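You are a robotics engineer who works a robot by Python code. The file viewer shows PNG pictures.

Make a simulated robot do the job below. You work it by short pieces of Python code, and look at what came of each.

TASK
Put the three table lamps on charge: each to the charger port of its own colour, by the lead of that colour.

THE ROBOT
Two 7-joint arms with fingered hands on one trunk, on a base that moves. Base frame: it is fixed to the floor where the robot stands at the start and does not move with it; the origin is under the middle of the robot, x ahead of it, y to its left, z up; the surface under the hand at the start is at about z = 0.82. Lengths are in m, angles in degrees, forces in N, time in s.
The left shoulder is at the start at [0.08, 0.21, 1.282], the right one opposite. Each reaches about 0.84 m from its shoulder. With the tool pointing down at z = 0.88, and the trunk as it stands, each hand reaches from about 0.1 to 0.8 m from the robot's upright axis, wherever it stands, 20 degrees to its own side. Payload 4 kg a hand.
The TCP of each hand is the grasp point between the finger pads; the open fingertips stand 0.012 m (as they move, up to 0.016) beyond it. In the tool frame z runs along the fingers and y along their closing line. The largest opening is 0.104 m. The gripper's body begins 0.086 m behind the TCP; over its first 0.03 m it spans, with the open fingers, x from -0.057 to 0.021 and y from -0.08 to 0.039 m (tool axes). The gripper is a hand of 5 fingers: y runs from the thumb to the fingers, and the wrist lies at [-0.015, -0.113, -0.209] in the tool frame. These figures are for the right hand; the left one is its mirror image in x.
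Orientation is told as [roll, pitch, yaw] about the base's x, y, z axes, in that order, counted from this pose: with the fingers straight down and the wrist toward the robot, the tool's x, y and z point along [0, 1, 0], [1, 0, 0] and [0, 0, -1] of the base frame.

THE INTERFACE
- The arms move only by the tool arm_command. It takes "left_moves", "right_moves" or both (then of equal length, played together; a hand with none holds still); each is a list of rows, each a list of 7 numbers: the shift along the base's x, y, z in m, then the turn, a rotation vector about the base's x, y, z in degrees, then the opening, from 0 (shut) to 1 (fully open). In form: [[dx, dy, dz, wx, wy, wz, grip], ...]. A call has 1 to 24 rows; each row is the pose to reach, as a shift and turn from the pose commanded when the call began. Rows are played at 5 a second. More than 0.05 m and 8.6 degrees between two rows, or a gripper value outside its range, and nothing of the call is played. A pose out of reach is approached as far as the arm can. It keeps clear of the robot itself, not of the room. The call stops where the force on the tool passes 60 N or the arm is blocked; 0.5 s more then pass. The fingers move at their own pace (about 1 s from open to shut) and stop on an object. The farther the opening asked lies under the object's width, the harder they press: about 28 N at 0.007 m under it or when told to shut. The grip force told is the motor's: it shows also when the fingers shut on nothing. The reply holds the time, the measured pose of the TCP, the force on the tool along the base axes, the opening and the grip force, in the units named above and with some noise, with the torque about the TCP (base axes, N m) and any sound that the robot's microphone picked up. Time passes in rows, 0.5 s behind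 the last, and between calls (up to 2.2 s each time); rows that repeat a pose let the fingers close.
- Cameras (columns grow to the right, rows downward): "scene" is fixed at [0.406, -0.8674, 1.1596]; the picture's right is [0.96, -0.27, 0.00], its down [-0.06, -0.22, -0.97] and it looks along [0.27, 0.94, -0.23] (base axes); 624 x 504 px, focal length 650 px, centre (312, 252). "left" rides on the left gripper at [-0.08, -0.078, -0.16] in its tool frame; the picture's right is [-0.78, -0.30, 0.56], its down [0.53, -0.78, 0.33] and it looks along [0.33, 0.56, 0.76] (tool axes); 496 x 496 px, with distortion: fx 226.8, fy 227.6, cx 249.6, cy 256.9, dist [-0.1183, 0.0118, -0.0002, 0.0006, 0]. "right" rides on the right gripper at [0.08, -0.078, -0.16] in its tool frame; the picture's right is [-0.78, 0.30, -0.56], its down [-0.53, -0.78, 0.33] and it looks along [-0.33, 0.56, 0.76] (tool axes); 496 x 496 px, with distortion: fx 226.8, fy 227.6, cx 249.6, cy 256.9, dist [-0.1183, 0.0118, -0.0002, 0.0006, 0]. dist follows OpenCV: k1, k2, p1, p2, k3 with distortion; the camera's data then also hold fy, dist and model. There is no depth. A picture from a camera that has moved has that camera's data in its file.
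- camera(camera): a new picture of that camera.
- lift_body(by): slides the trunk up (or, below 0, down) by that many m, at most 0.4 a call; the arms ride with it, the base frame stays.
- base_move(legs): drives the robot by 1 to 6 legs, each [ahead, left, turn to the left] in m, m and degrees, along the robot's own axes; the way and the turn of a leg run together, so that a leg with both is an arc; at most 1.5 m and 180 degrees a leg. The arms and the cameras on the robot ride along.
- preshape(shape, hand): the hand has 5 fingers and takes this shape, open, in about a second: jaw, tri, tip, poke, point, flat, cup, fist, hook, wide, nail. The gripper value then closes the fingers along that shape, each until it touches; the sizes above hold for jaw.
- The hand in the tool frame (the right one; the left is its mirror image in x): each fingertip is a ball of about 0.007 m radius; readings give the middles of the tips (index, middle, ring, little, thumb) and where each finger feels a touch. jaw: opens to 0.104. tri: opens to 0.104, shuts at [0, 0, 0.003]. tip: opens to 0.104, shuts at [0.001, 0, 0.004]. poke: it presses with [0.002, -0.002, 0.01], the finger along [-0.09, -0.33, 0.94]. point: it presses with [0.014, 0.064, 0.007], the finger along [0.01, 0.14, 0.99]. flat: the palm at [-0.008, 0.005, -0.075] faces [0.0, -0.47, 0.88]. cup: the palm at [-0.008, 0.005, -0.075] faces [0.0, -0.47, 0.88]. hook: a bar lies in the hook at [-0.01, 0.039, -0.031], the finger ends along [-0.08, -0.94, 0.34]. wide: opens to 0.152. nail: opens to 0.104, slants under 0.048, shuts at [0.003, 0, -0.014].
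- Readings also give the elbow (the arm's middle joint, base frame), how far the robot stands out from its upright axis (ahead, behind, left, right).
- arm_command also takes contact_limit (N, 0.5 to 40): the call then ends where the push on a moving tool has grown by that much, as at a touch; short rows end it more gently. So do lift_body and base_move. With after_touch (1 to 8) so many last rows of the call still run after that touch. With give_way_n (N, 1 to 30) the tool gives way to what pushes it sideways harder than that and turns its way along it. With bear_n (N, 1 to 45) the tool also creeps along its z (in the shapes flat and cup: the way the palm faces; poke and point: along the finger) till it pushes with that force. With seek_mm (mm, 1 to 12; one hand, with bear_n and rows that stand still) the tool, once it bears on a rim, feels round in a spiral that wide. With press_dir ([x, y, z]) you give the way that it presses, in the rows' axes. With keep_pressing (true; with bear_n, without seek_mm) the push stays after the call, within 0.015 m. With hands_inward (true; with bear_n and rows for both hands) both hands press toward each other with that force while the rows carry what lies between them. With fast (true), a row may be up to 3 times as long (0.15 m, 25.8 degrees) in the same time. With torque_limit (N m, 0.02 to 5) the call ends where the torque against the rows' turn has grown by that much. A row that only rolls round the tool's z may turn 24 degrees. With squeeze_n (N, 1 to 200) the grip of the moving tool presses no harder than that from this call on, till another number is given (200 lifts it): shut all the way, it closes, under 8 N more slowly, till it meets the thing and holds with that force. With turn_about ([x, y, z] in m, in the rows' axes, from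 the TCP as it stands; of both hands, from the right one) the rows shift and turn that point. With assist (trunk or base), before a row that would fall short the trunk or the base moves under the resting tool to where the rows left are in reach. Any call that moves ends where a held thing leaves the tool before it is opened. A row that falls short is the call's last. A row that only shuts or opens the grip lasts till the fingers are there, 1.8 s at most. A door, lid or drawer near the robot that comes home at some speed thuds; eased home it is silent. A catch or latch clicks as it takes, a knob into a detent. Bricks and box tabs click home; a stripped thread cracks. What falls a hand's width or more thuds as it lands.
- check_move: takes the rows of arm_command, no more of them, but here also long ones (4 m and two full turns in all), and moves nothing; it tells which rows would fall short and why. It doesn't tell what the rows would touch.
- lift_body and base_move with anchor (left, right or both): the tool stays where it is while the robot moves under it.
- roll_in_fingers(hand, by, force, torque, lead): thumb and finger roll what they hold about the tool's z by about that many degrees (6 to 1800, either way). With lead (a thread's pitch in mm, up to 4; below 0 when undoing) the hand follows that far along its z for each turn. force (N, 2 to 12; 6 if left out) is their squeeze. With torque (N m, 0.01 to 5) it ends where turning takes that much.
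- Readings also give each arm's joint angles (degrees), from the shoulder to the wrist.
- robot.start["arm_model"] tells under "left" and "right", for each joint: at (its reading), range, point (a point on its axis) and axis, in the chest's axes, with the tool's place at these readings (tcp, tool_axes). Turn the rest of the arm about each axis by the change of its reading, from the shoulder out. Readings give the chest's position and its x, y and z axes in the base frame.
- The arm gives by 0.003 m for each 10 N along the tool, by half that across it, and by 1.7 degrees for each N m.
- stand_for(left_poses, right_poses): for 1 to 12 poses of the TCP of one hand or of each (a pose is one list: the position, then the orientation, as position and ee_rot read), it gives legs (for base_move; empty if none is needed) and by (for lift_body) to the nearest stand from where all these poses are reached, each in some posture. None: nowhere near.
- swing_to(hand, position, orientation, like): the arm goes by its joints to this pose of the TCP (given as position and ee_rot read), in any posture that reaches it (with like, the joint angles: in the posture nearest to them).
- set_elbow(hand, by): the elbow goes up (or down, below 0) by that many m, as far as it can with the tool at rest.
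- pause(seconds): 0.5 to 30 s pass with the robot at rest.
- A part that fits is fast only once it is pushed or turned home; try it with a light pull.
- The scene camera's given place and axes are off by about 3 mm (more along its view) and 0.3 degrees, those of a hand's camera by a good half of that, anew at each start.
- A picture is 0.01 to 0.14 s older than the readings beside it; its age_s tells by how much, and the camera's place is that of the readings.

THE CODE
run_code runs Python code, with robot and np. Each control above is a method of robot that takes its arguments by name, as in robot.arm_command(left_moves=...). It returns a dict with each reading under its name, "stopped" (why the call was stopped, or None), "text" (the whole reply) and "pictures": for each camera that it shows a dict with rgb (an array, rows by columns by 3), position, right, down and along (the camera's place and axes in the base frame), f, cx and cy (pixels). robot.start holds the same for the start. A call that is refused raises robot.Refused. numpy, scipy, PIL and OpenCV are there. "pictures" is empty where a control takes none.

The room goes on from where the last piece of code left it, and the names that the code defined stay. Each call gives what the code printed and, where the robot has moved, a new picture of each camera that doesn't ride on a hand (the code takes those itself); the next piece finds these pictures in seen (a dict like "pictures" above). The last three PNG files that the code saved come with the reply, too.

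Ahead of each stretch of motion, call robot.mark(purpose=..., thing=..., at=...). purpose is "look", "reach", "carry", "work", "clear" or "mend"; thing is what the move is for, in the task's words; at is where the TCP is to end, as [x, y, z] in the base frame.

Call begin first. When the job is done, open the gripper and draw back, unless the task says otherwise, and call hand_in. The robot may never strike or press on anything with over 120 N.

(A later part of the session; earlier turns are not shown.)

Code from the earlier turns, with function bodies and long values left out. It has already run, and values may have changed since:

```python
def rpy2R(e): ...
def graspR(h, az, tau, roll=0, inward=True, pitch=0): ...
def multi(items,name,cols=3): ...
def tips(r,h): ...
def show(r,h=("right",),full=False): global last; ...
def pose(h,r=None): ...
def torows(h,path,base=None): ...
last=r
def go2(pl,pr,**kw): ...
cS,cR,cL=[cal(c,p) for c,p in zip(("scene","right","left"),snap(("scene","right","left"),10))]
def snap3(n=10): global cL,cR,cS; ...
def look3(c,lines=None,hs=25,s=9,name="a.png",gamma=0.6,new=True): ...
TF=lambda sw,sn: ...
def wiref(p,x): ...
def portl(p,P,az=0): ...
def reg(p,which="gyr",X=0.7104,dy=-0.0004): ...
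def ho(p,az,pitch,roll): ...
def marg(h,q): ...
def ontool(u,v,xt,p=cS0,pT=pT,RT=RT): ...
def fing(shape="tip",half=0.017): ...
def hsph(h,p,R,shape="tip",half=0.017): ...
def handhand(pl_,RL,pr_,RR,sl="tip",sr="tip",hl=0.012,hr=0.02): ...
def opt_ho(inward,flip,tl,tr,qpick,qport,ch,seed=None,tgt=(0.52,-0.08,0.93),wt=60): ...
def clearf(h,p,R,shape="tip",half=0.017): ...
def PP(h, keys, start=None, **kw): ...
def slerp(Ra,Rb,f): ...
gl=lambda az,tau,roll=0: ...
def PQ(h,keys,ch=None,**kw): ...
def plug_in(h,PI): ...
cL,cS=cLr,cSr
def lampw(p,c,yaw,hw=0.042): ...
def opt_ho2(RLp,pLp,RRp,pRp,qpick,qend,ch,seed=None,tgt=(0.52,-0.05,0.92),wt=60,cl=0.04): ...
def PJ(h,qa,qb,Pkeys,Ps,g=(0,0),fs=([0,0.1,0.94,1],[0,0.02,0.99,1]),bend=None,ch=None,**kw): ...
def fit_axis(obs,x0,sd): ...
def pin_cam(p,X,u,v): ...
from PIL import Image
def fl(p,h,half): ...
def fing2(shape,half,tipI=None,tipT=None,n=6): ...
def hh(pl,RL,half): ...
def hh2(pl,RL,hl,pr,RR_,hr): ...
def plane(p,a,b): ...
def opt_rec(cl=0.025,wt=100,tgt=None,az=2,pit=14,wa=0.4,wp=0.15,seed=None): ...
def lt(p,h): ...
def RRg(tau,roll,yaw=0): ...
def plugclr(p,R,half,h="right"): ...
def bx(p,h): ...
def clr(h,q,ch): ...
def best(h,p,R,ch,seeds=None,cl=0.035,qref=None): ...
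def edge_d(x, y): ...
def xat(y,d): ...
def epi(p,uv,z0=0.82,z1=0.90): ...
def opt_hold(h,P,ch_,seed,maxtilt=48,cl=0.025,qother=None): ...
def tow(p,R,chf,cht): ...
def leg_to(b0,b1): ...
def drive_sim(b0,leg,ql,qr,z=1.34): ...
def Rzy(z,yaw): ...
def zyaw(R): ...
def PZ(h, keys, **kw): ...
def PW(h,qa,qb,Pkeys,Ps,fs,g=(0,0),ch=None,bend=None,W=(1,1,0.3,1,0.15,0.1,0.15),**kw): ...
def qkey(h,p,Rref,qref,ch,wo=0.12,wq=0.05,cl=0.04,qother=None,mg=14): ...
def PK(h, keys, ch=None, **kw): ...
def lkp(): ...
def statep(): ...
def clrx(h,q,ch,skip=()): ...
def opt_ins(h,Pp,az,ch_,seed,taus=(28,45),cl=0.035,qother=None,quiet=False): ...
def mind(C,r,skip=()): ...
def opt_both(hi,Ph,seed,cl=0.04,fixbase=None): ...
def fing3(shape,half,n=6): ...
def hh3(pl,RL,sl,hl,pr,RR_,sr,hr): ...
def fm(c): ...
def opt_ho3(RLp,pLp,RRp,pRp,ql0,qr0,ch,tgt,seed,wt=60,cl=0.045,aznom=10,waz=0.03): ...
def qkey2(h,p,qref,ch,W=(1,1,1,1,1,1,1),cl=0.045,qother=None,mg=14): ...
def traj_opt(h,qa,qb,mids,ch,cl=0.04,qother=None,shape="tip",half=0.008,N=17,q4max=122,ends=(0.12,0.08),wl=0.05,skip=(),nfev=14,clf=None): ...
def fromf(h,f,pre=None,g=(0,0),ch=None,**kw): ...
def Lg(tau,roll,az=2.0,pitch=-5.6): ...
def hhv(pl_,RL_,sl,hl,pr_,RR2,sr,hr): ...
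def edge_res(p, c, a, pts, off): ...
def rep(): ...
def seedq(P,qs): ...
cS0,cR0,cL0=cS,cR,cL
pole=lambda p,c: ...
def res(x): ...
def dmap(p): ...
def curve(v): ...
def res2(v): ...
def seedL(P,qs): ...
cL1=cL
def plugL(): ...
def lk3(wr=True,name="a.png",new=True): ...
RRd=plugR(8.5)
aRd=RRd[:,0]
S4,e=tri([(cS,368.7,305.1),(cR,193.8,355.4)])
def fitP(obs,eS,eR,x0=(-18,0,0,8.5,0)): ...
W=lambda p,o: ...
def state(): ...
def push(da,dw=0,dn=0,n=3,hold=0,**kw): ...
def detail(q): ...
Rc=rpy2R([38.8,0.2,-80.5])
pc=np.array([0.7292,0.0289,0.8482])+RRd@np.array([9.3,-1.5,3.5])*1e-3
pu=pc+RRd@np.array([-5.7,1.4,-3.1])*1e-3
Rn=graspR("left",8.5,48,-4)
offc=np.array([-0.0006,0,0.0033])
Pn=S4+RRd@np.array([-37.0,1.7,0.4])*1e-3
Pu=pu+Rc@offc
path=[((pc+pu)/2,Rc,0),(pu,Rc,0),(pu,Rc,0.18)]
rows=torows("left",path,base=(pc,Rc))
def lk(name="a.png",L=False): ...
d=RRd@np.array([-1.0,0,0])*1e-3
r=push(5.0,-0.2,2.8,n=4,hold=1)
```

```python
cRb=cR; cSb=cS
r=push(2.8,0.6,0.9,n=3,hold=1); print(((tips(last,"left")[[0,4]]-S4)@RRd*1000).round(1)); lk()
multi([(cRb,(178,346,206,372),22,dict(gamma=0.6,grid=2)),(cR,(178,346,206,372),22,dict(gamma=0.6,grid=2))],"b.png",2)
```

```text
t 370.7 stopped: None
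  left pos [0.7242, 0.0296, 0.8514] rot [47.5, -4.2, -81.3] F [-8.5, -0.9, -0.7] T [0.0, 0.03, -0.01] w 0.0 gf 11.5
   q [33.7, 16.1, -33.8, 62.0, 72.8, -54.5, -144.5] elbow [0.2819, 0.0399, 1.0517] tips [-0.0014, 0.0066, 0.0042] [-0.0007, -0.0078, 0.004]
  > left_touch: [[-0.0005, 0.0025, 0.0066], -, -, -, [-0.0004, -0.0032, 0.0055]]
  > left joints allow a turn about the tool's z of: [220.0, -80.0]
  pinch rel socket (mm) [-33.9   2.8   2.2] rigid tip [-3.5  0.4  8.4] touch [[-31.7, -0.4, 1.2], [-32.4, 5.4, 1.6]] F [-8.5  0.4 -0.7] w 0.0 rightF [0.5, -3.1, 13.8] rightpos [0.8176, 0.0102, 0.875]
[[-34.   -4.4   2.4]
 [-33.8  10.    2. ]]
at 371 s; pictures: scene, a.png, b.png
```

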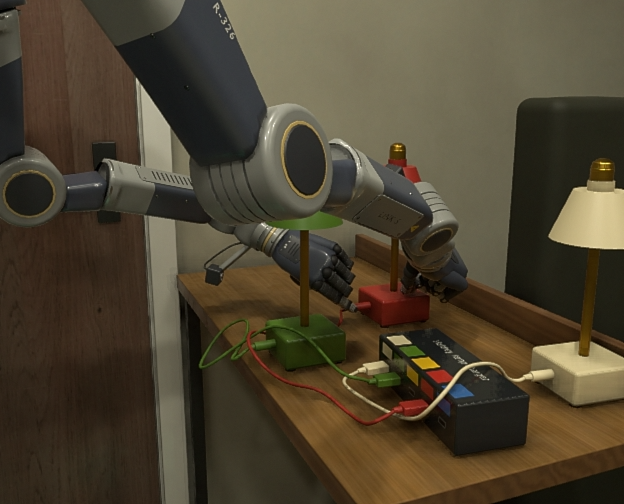

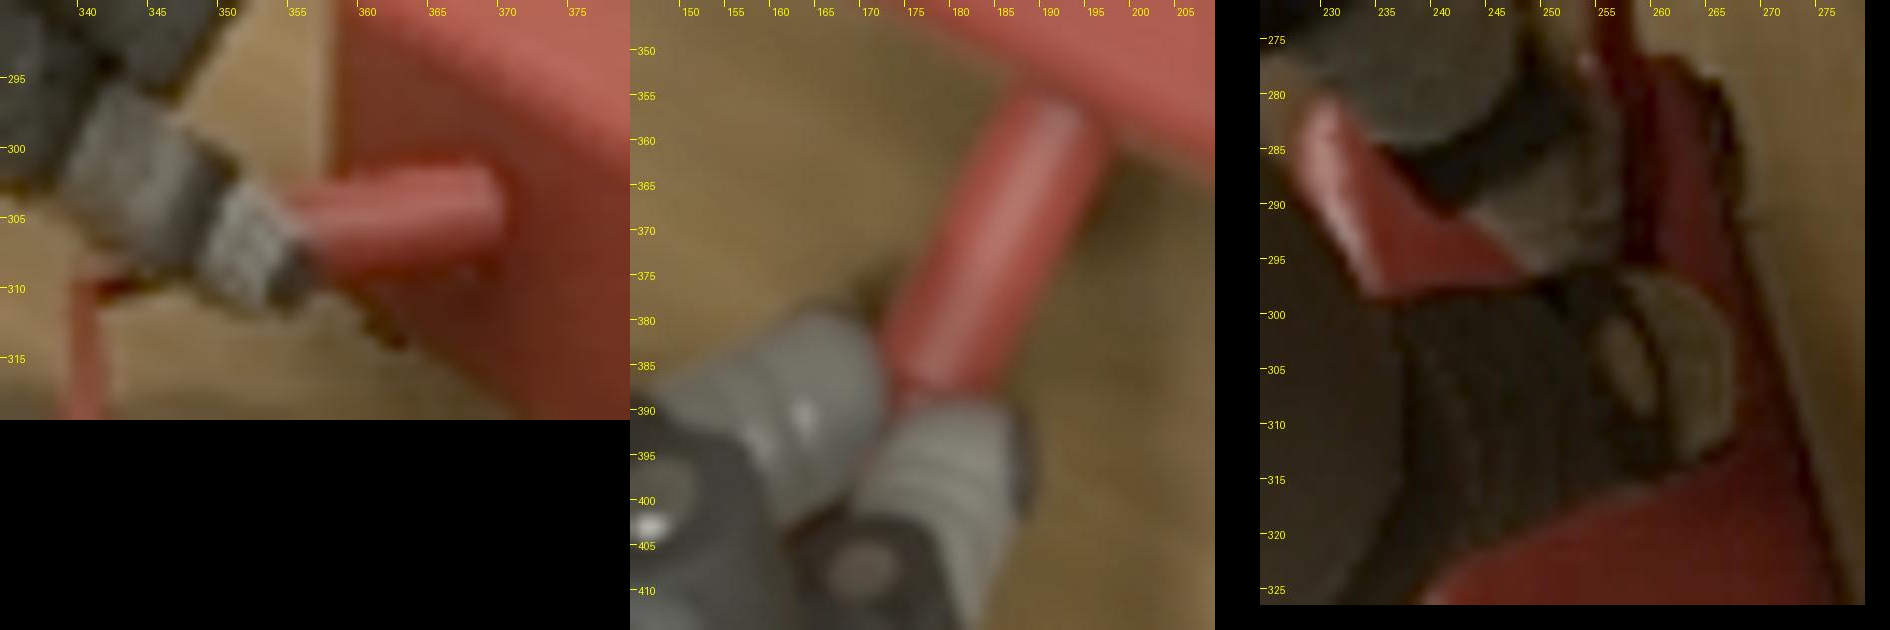

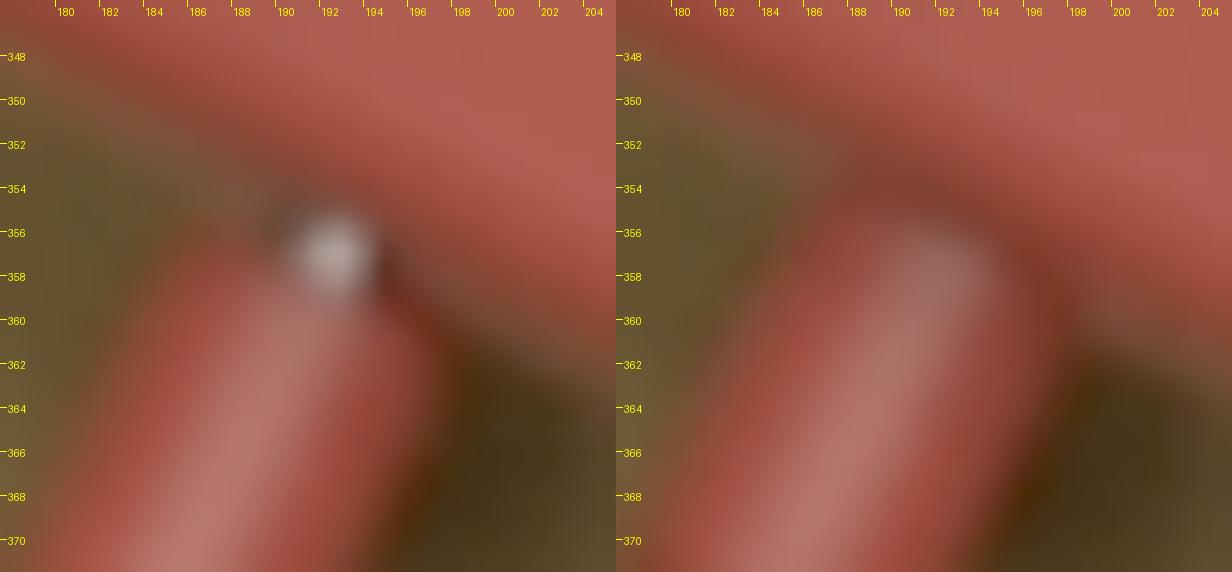

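```python
cRb=cR
r=push(-6.4,0.2,-1.6,n=4,hold=2); lk()
multi([(cRb,(178,346,206,372),22,dict(gamma=0.6,grid=2)),(cR,(178,346,206,372),22,dict(gamma=0.6,grid=2))],"b.png",2)
```

```text
t 372.0 stopped: None
  left pos [0.7227, 0.0294, 0.8507] rot [47.9, -4.0, -81.2] F [0.3, 0.6, -0.9] T [-0.02, -0.05, 0.0] w 0.0 gf 10.6
   q [34.2, 15.3, -33.6, 62.7, 72.6, -54.5, -145.2] elbow [0.2791, 0.0366, 1.0504] tips [-0.0014, 0.0066, 0.0042] [0.0004, -0.0077, 0.0046]
  > left_touch: [[-0.0005, 0.003, 0.0061], -, -, -, [-0.001, -0.0031, 0.0052]]
  > left joints allow a turn about the tool's z of: [220.0, -80.0]
  pinch rel socket (mm) [-34.8   2.8   1.8] rigid tip [-5.1  0.5  7.9] touch [[-33.5, -0.8, 0.9], [-34.5, 5.3, 0.7]] F [ 0.4  0.5 -0.9] w 0.0 rightF [-2.3, -3.3, 15.1] rightpos [0.8179, 0.0102, 0.875]
at 372 s; pictures: scene, a.png, b.png
```

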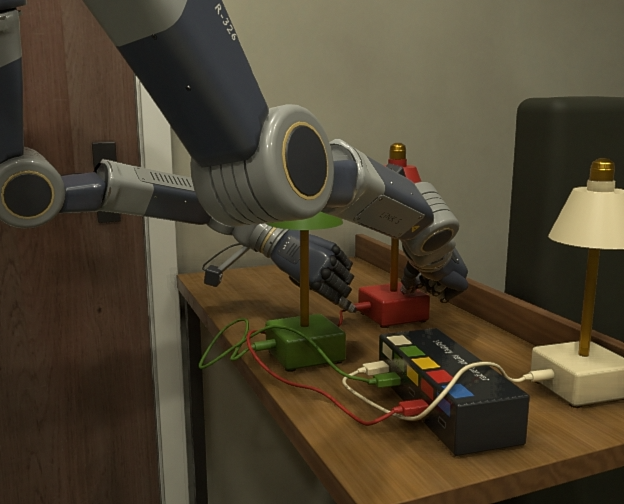

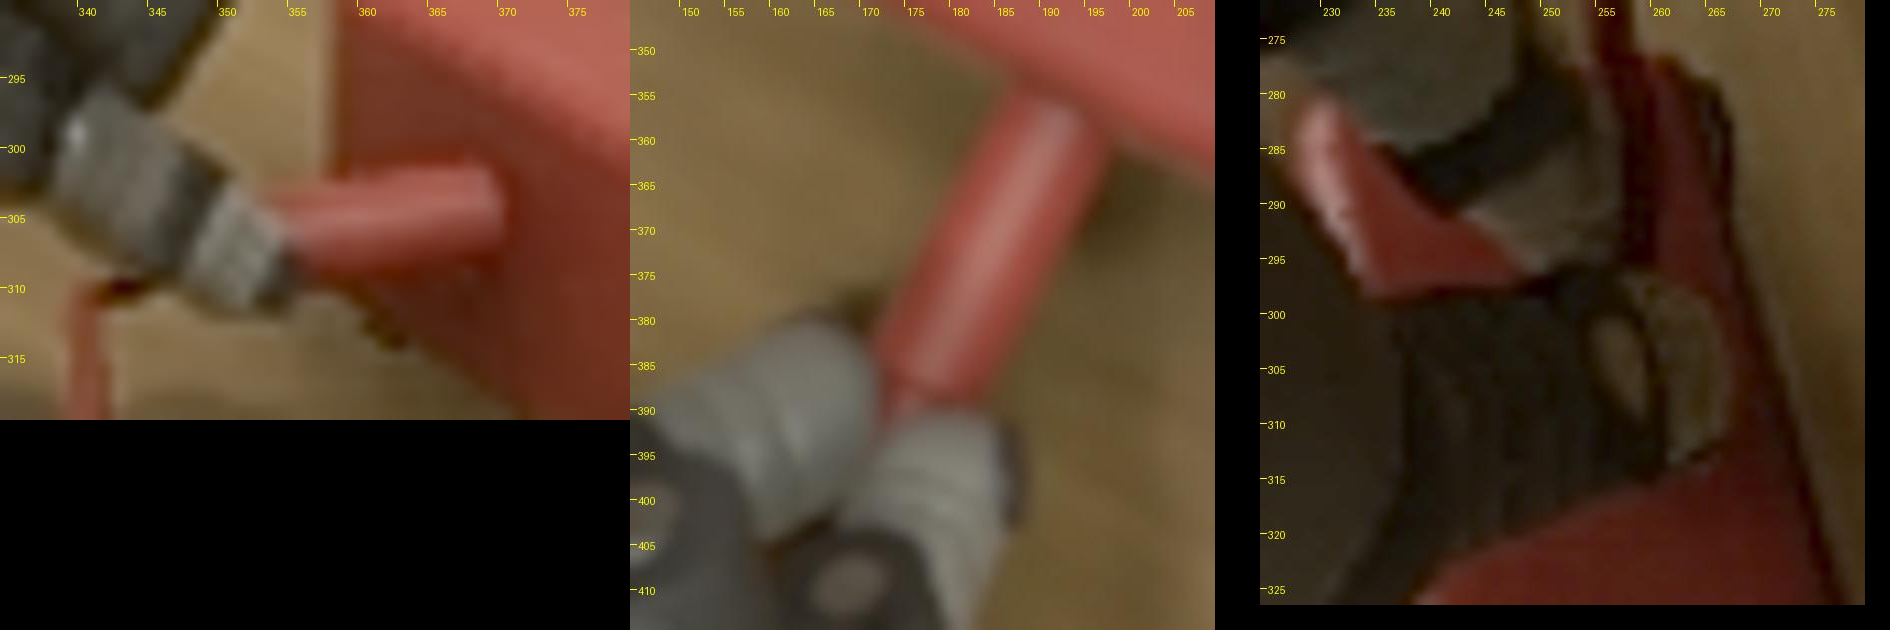

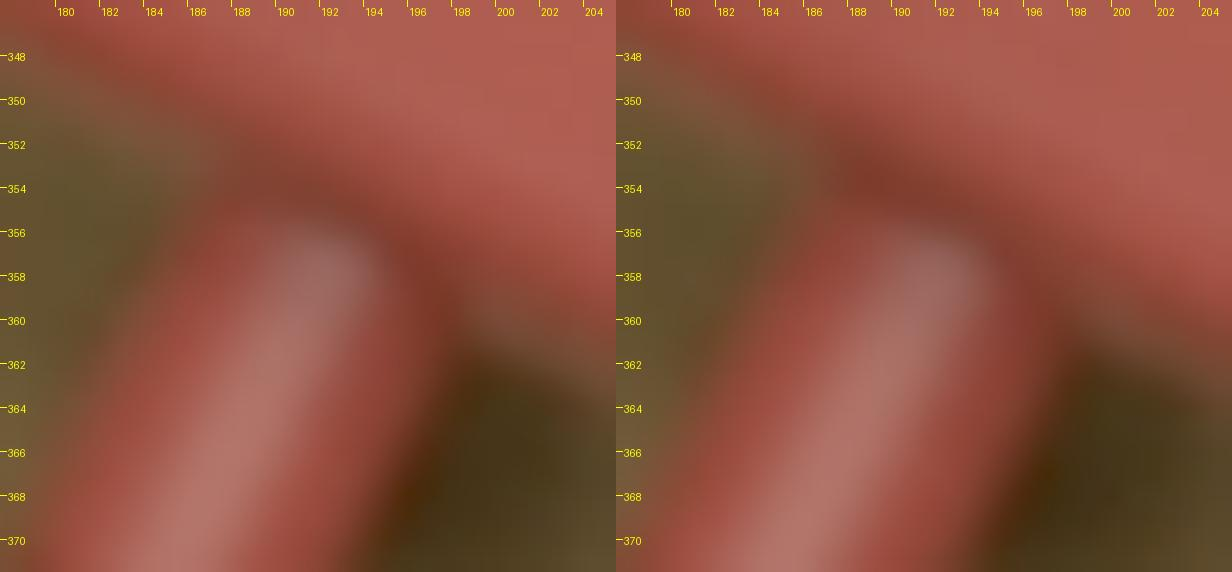

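```python
cRb=cR
r=push(-2.0,0,-0.5,n=2,hold=2); lk()
multi([(cRb,(178,346,206,372),22,dict(gamma=0.6,grid=2)),(cR,(178,346,206,372),22,dict(gamma=0.6,grid=2))],"b.png",2)
```

```text
t 372.9 stopped: None
  left pos [0.7217, 0.0298, 0.8505] rot [48.0, -4.1, -81.1] F [3.8, 0.3, 0.1] T [-0.02, -0.03, 0.01] w 0.0 gf 11.1
   q [34.4, 15.0, -33.5, 62.8, 72.6, -54.6, -145.5] elbow [0.2759, 0.0349, 1.0511] tips [-0.0014, 0.0066, 0.0042] [0.0004, -0.0077, 0.0046]
  > left_touch: [[-0.0008, 0.003, 0.0059], -, -, -, [-0.0011, -0.0038, 0.0047]]
  > left joints allow a turn about the tool's z of: [220.0, -80.0]
  pinch rel socket (mm) [-35.7   3.3   1.6] rigid tip [-6.   1.1  7.8] touch [[-34.8, -0.3, 0.6], [-35.9, 6.5, 0.7]] F [ 3.8 -0.3  0.1] w 0.0 rightF [-1.8, -3.2, 15.4] rightpos [0.8179, 0.0102, 0.875]
at 373 s; pictures: scene, a.png, b.png
```

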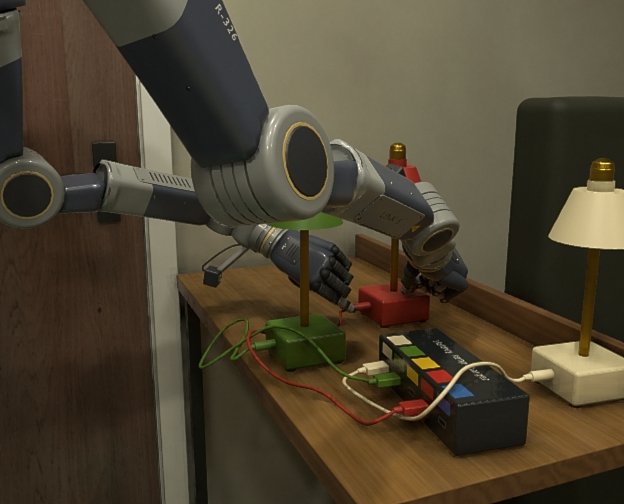

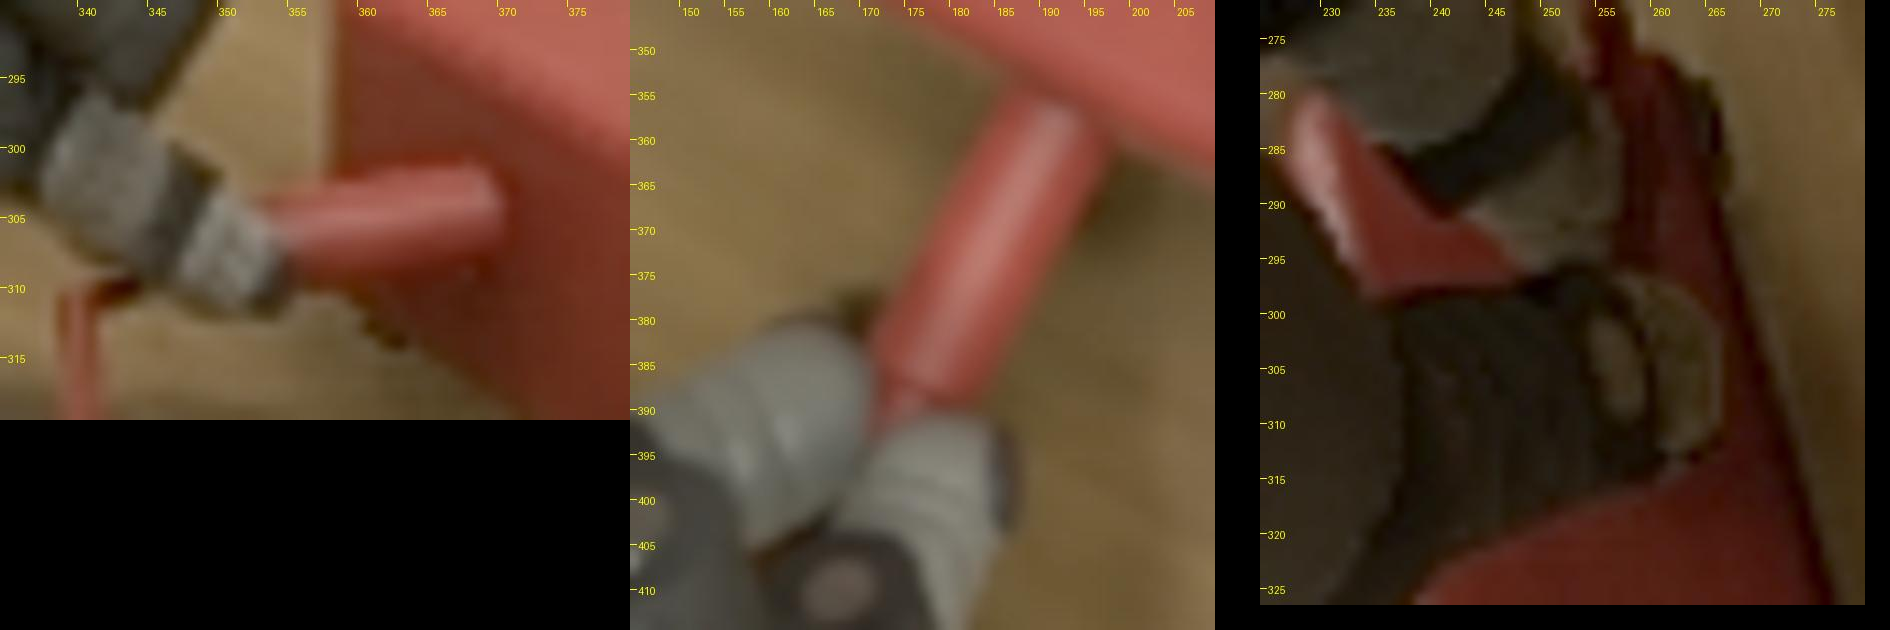

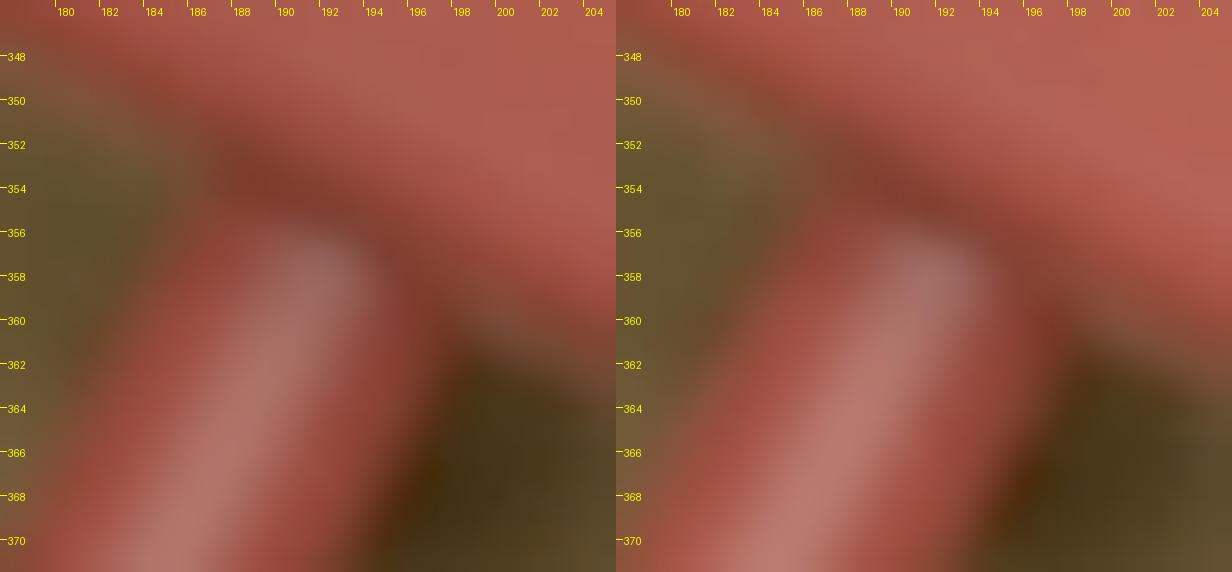

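```python
snap3(16)
multi([(cS,(345,350,445,430),11,dict(gamma=0.55,grid=10)),(cS,(510,355,570,395),14,dict(gamma=0.8,grid=10))],"a.png",2)
multi([(cR0,(0,0,496,496),2,dict(gamma=0.6,grid=50)),(cL1,(170,40,330,240),5,dict(gamma=0.55,grid=20))],"b.png",2)
Image.fromarray((255*(np.hstack([cR["rgb"],cL["rgb"]])/255.)**0.65).astype(np.uint8)).resize((1984,992),Image.BICUBIC).save("c.png")
```

```text
at 373 s; pictures: b.png, c.png
```

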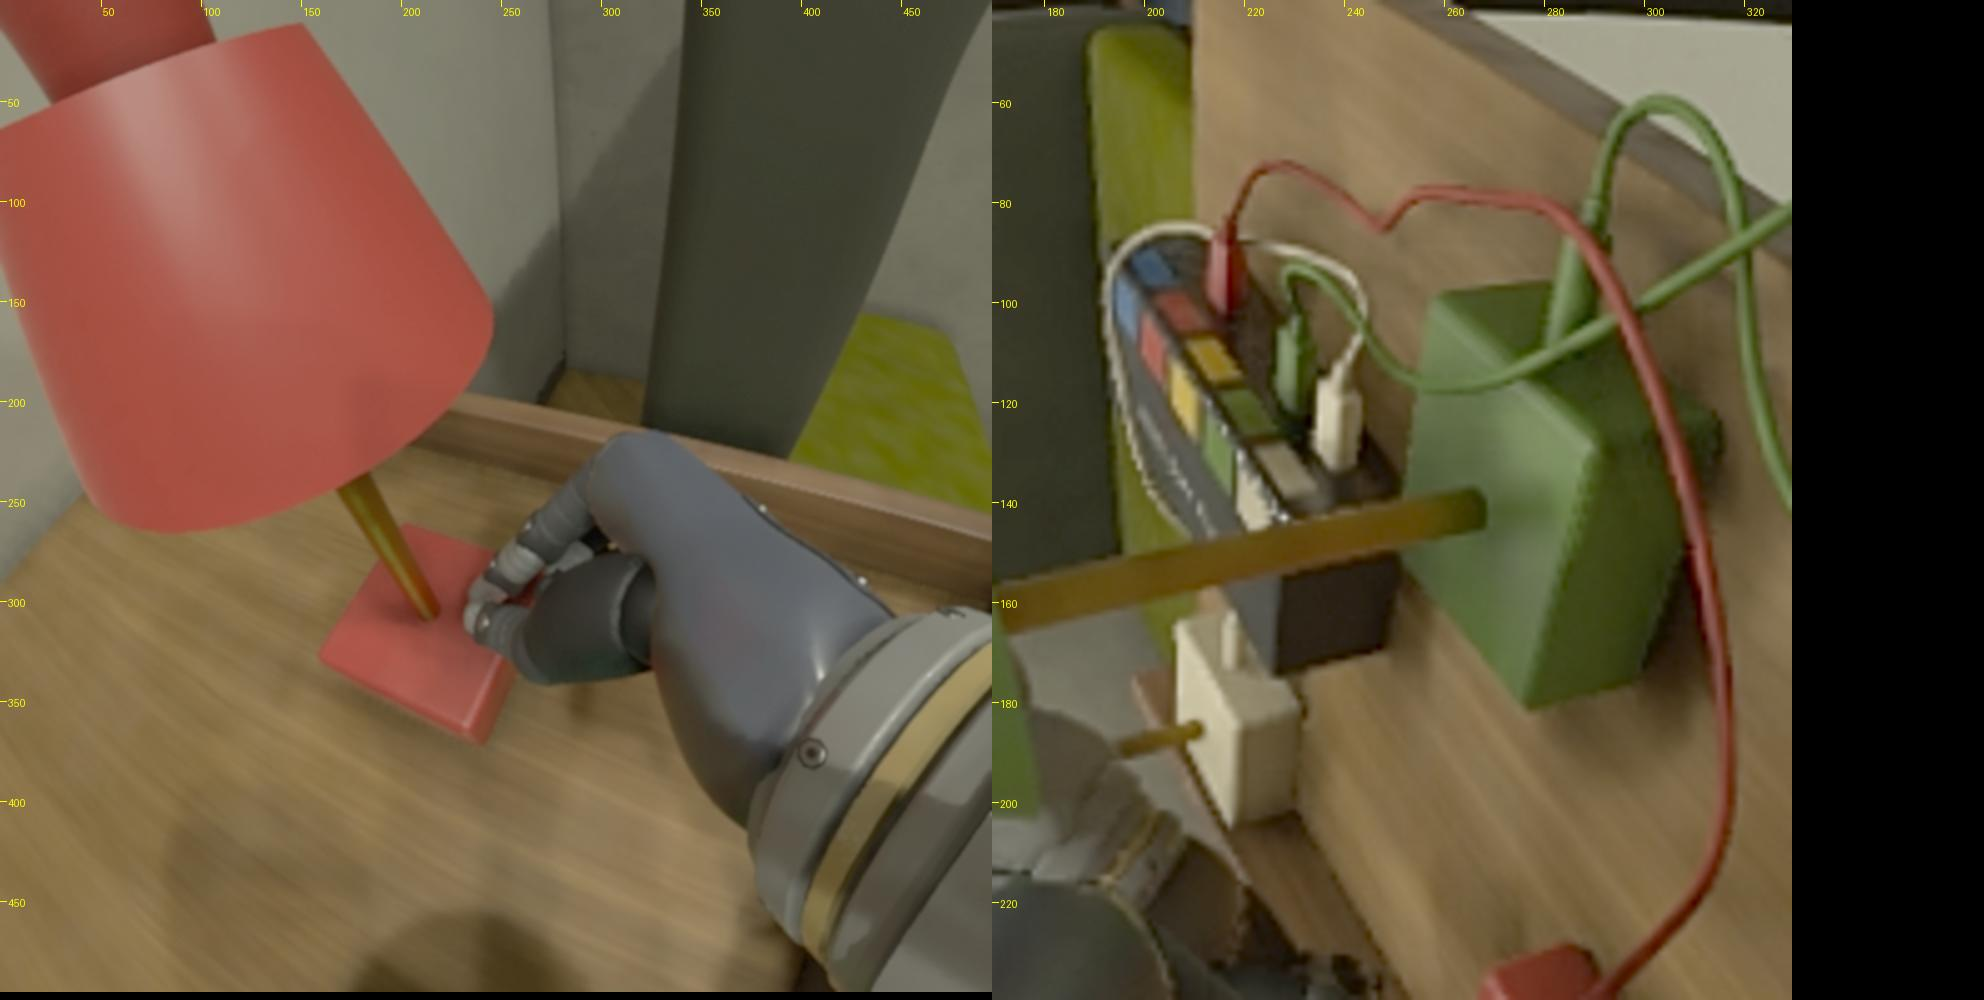

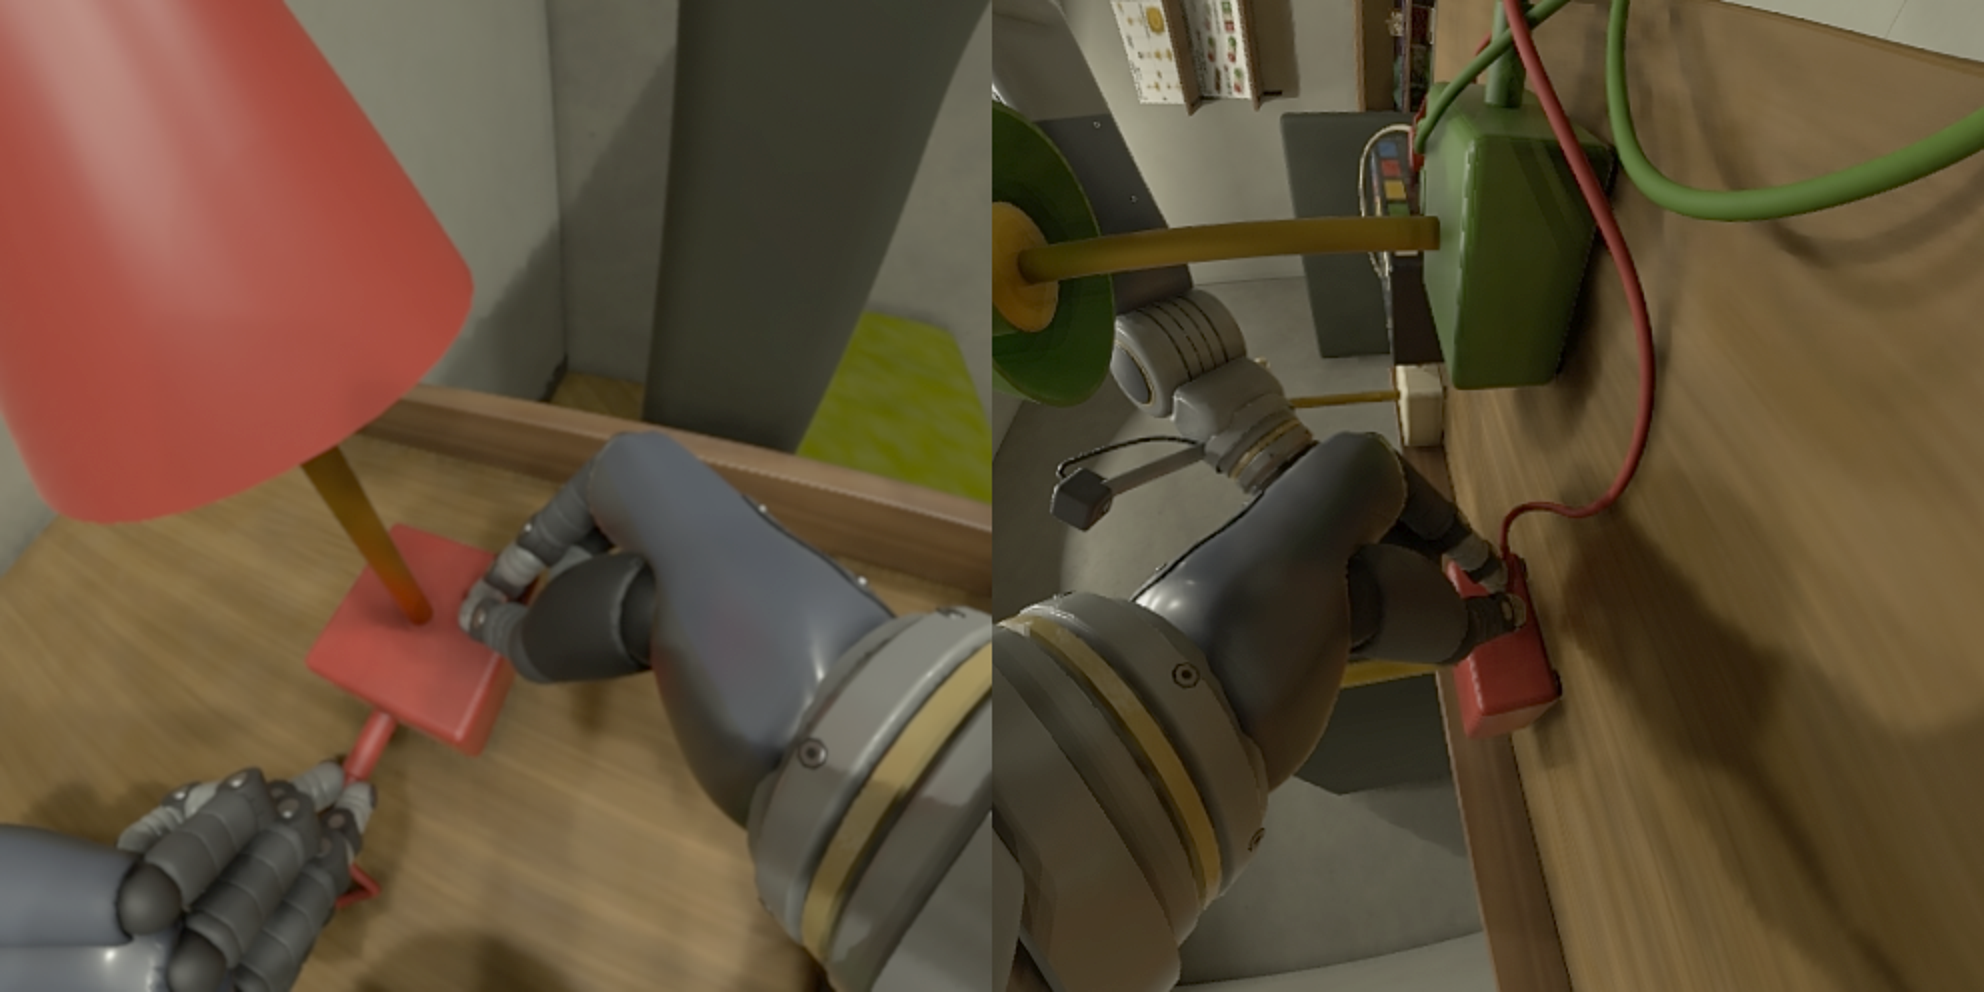

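View /workdir/runs/start0/a.png

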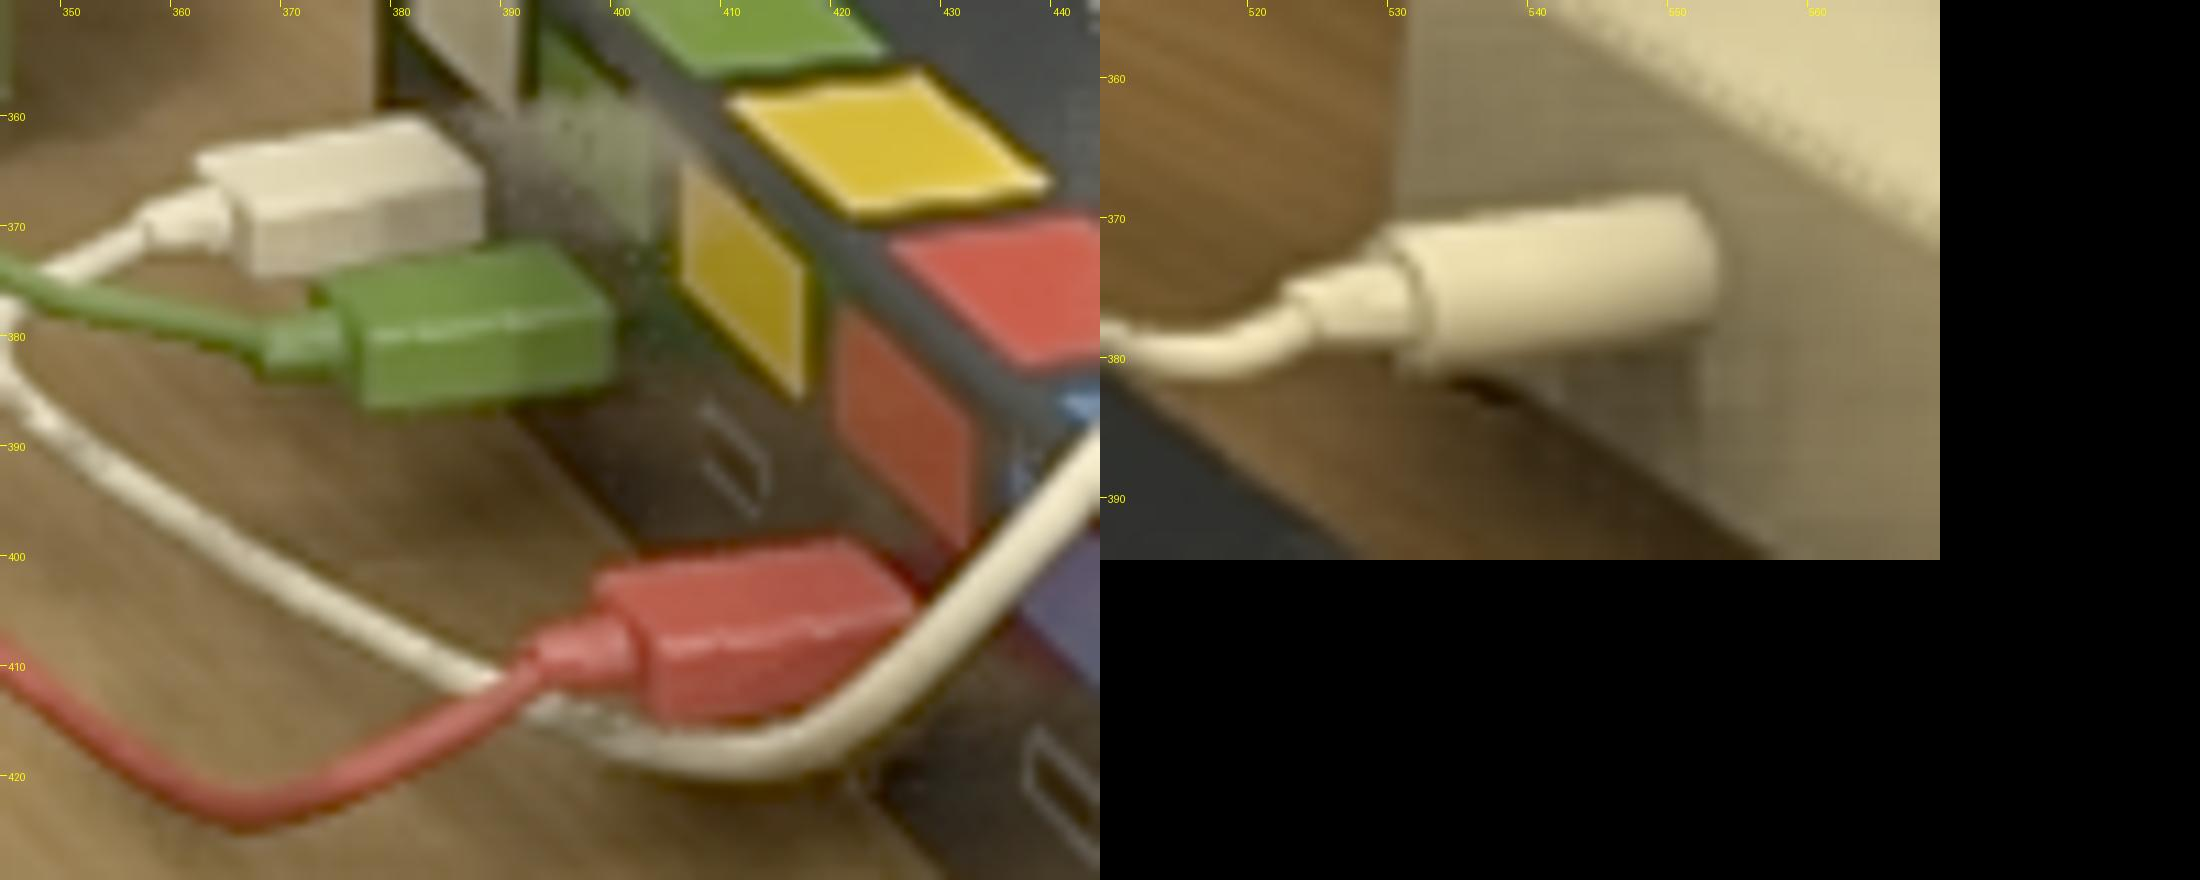

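```python
multi([(cL,(225,10,290,75),12,dict(gamma=0.55,grid=10)),(cL1,(205,80,255,145),12,dict(gamma=0.55,grid=10))],"b.png",2)
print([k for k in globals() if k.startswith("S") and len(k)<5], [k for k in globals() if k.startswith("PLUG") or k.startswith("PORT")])
```

```text
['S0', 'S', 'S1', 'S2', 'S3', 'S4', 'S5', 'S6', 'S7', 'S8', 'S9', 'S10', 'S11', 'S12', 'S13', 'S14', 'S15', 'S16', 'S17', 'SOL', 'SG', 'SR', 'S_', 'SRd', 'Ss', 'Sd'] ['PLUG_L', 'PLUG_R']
at 373 s; pictures: b.png
```

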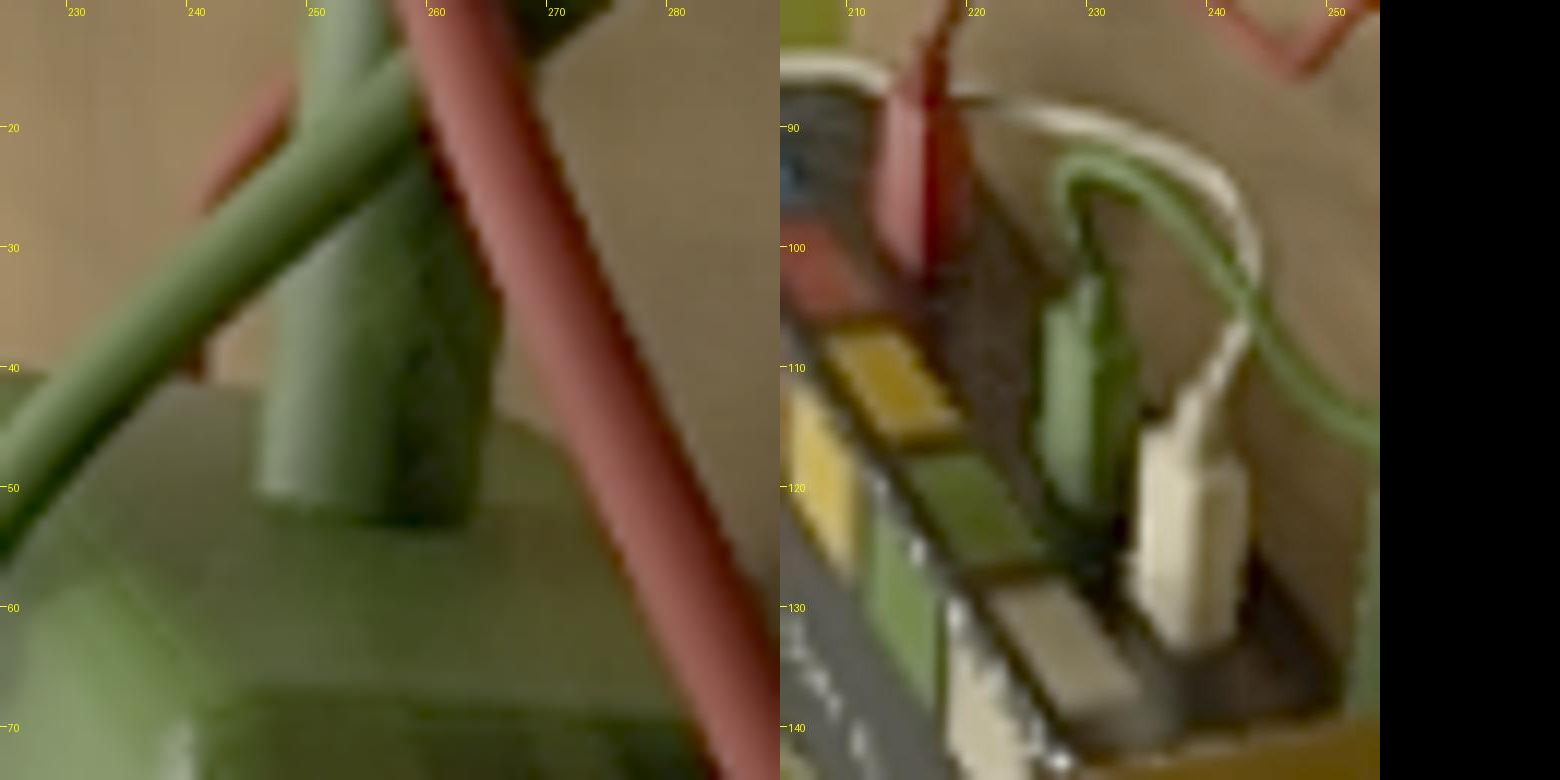

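```python
s0=robot.start["pictures"]["scene"]
print([ (k,type(globals()[k]).__name__) for k in ("S0","S1","S5","S10","S17","SOL")])
multi([(s0,(535,358,565,388),20,dict(gamma=0.8,grid=2)),(cS,(535,358,565,388),20,dict(gamma=0.8,grid=2))],"a.png",2)
multi([(cS,(372,354,452,432),13,dict(gamma=0.55,grid=5))],"b.png",1)
```

```text
[('S0', 'dict'), ('S1', 'dict'), ('S5', 'dict'), ('S10', 'dict'), ('S17', 'dict'), ('SOL', 'dict')]
at 373 s; pictures: a.png, b.png
```

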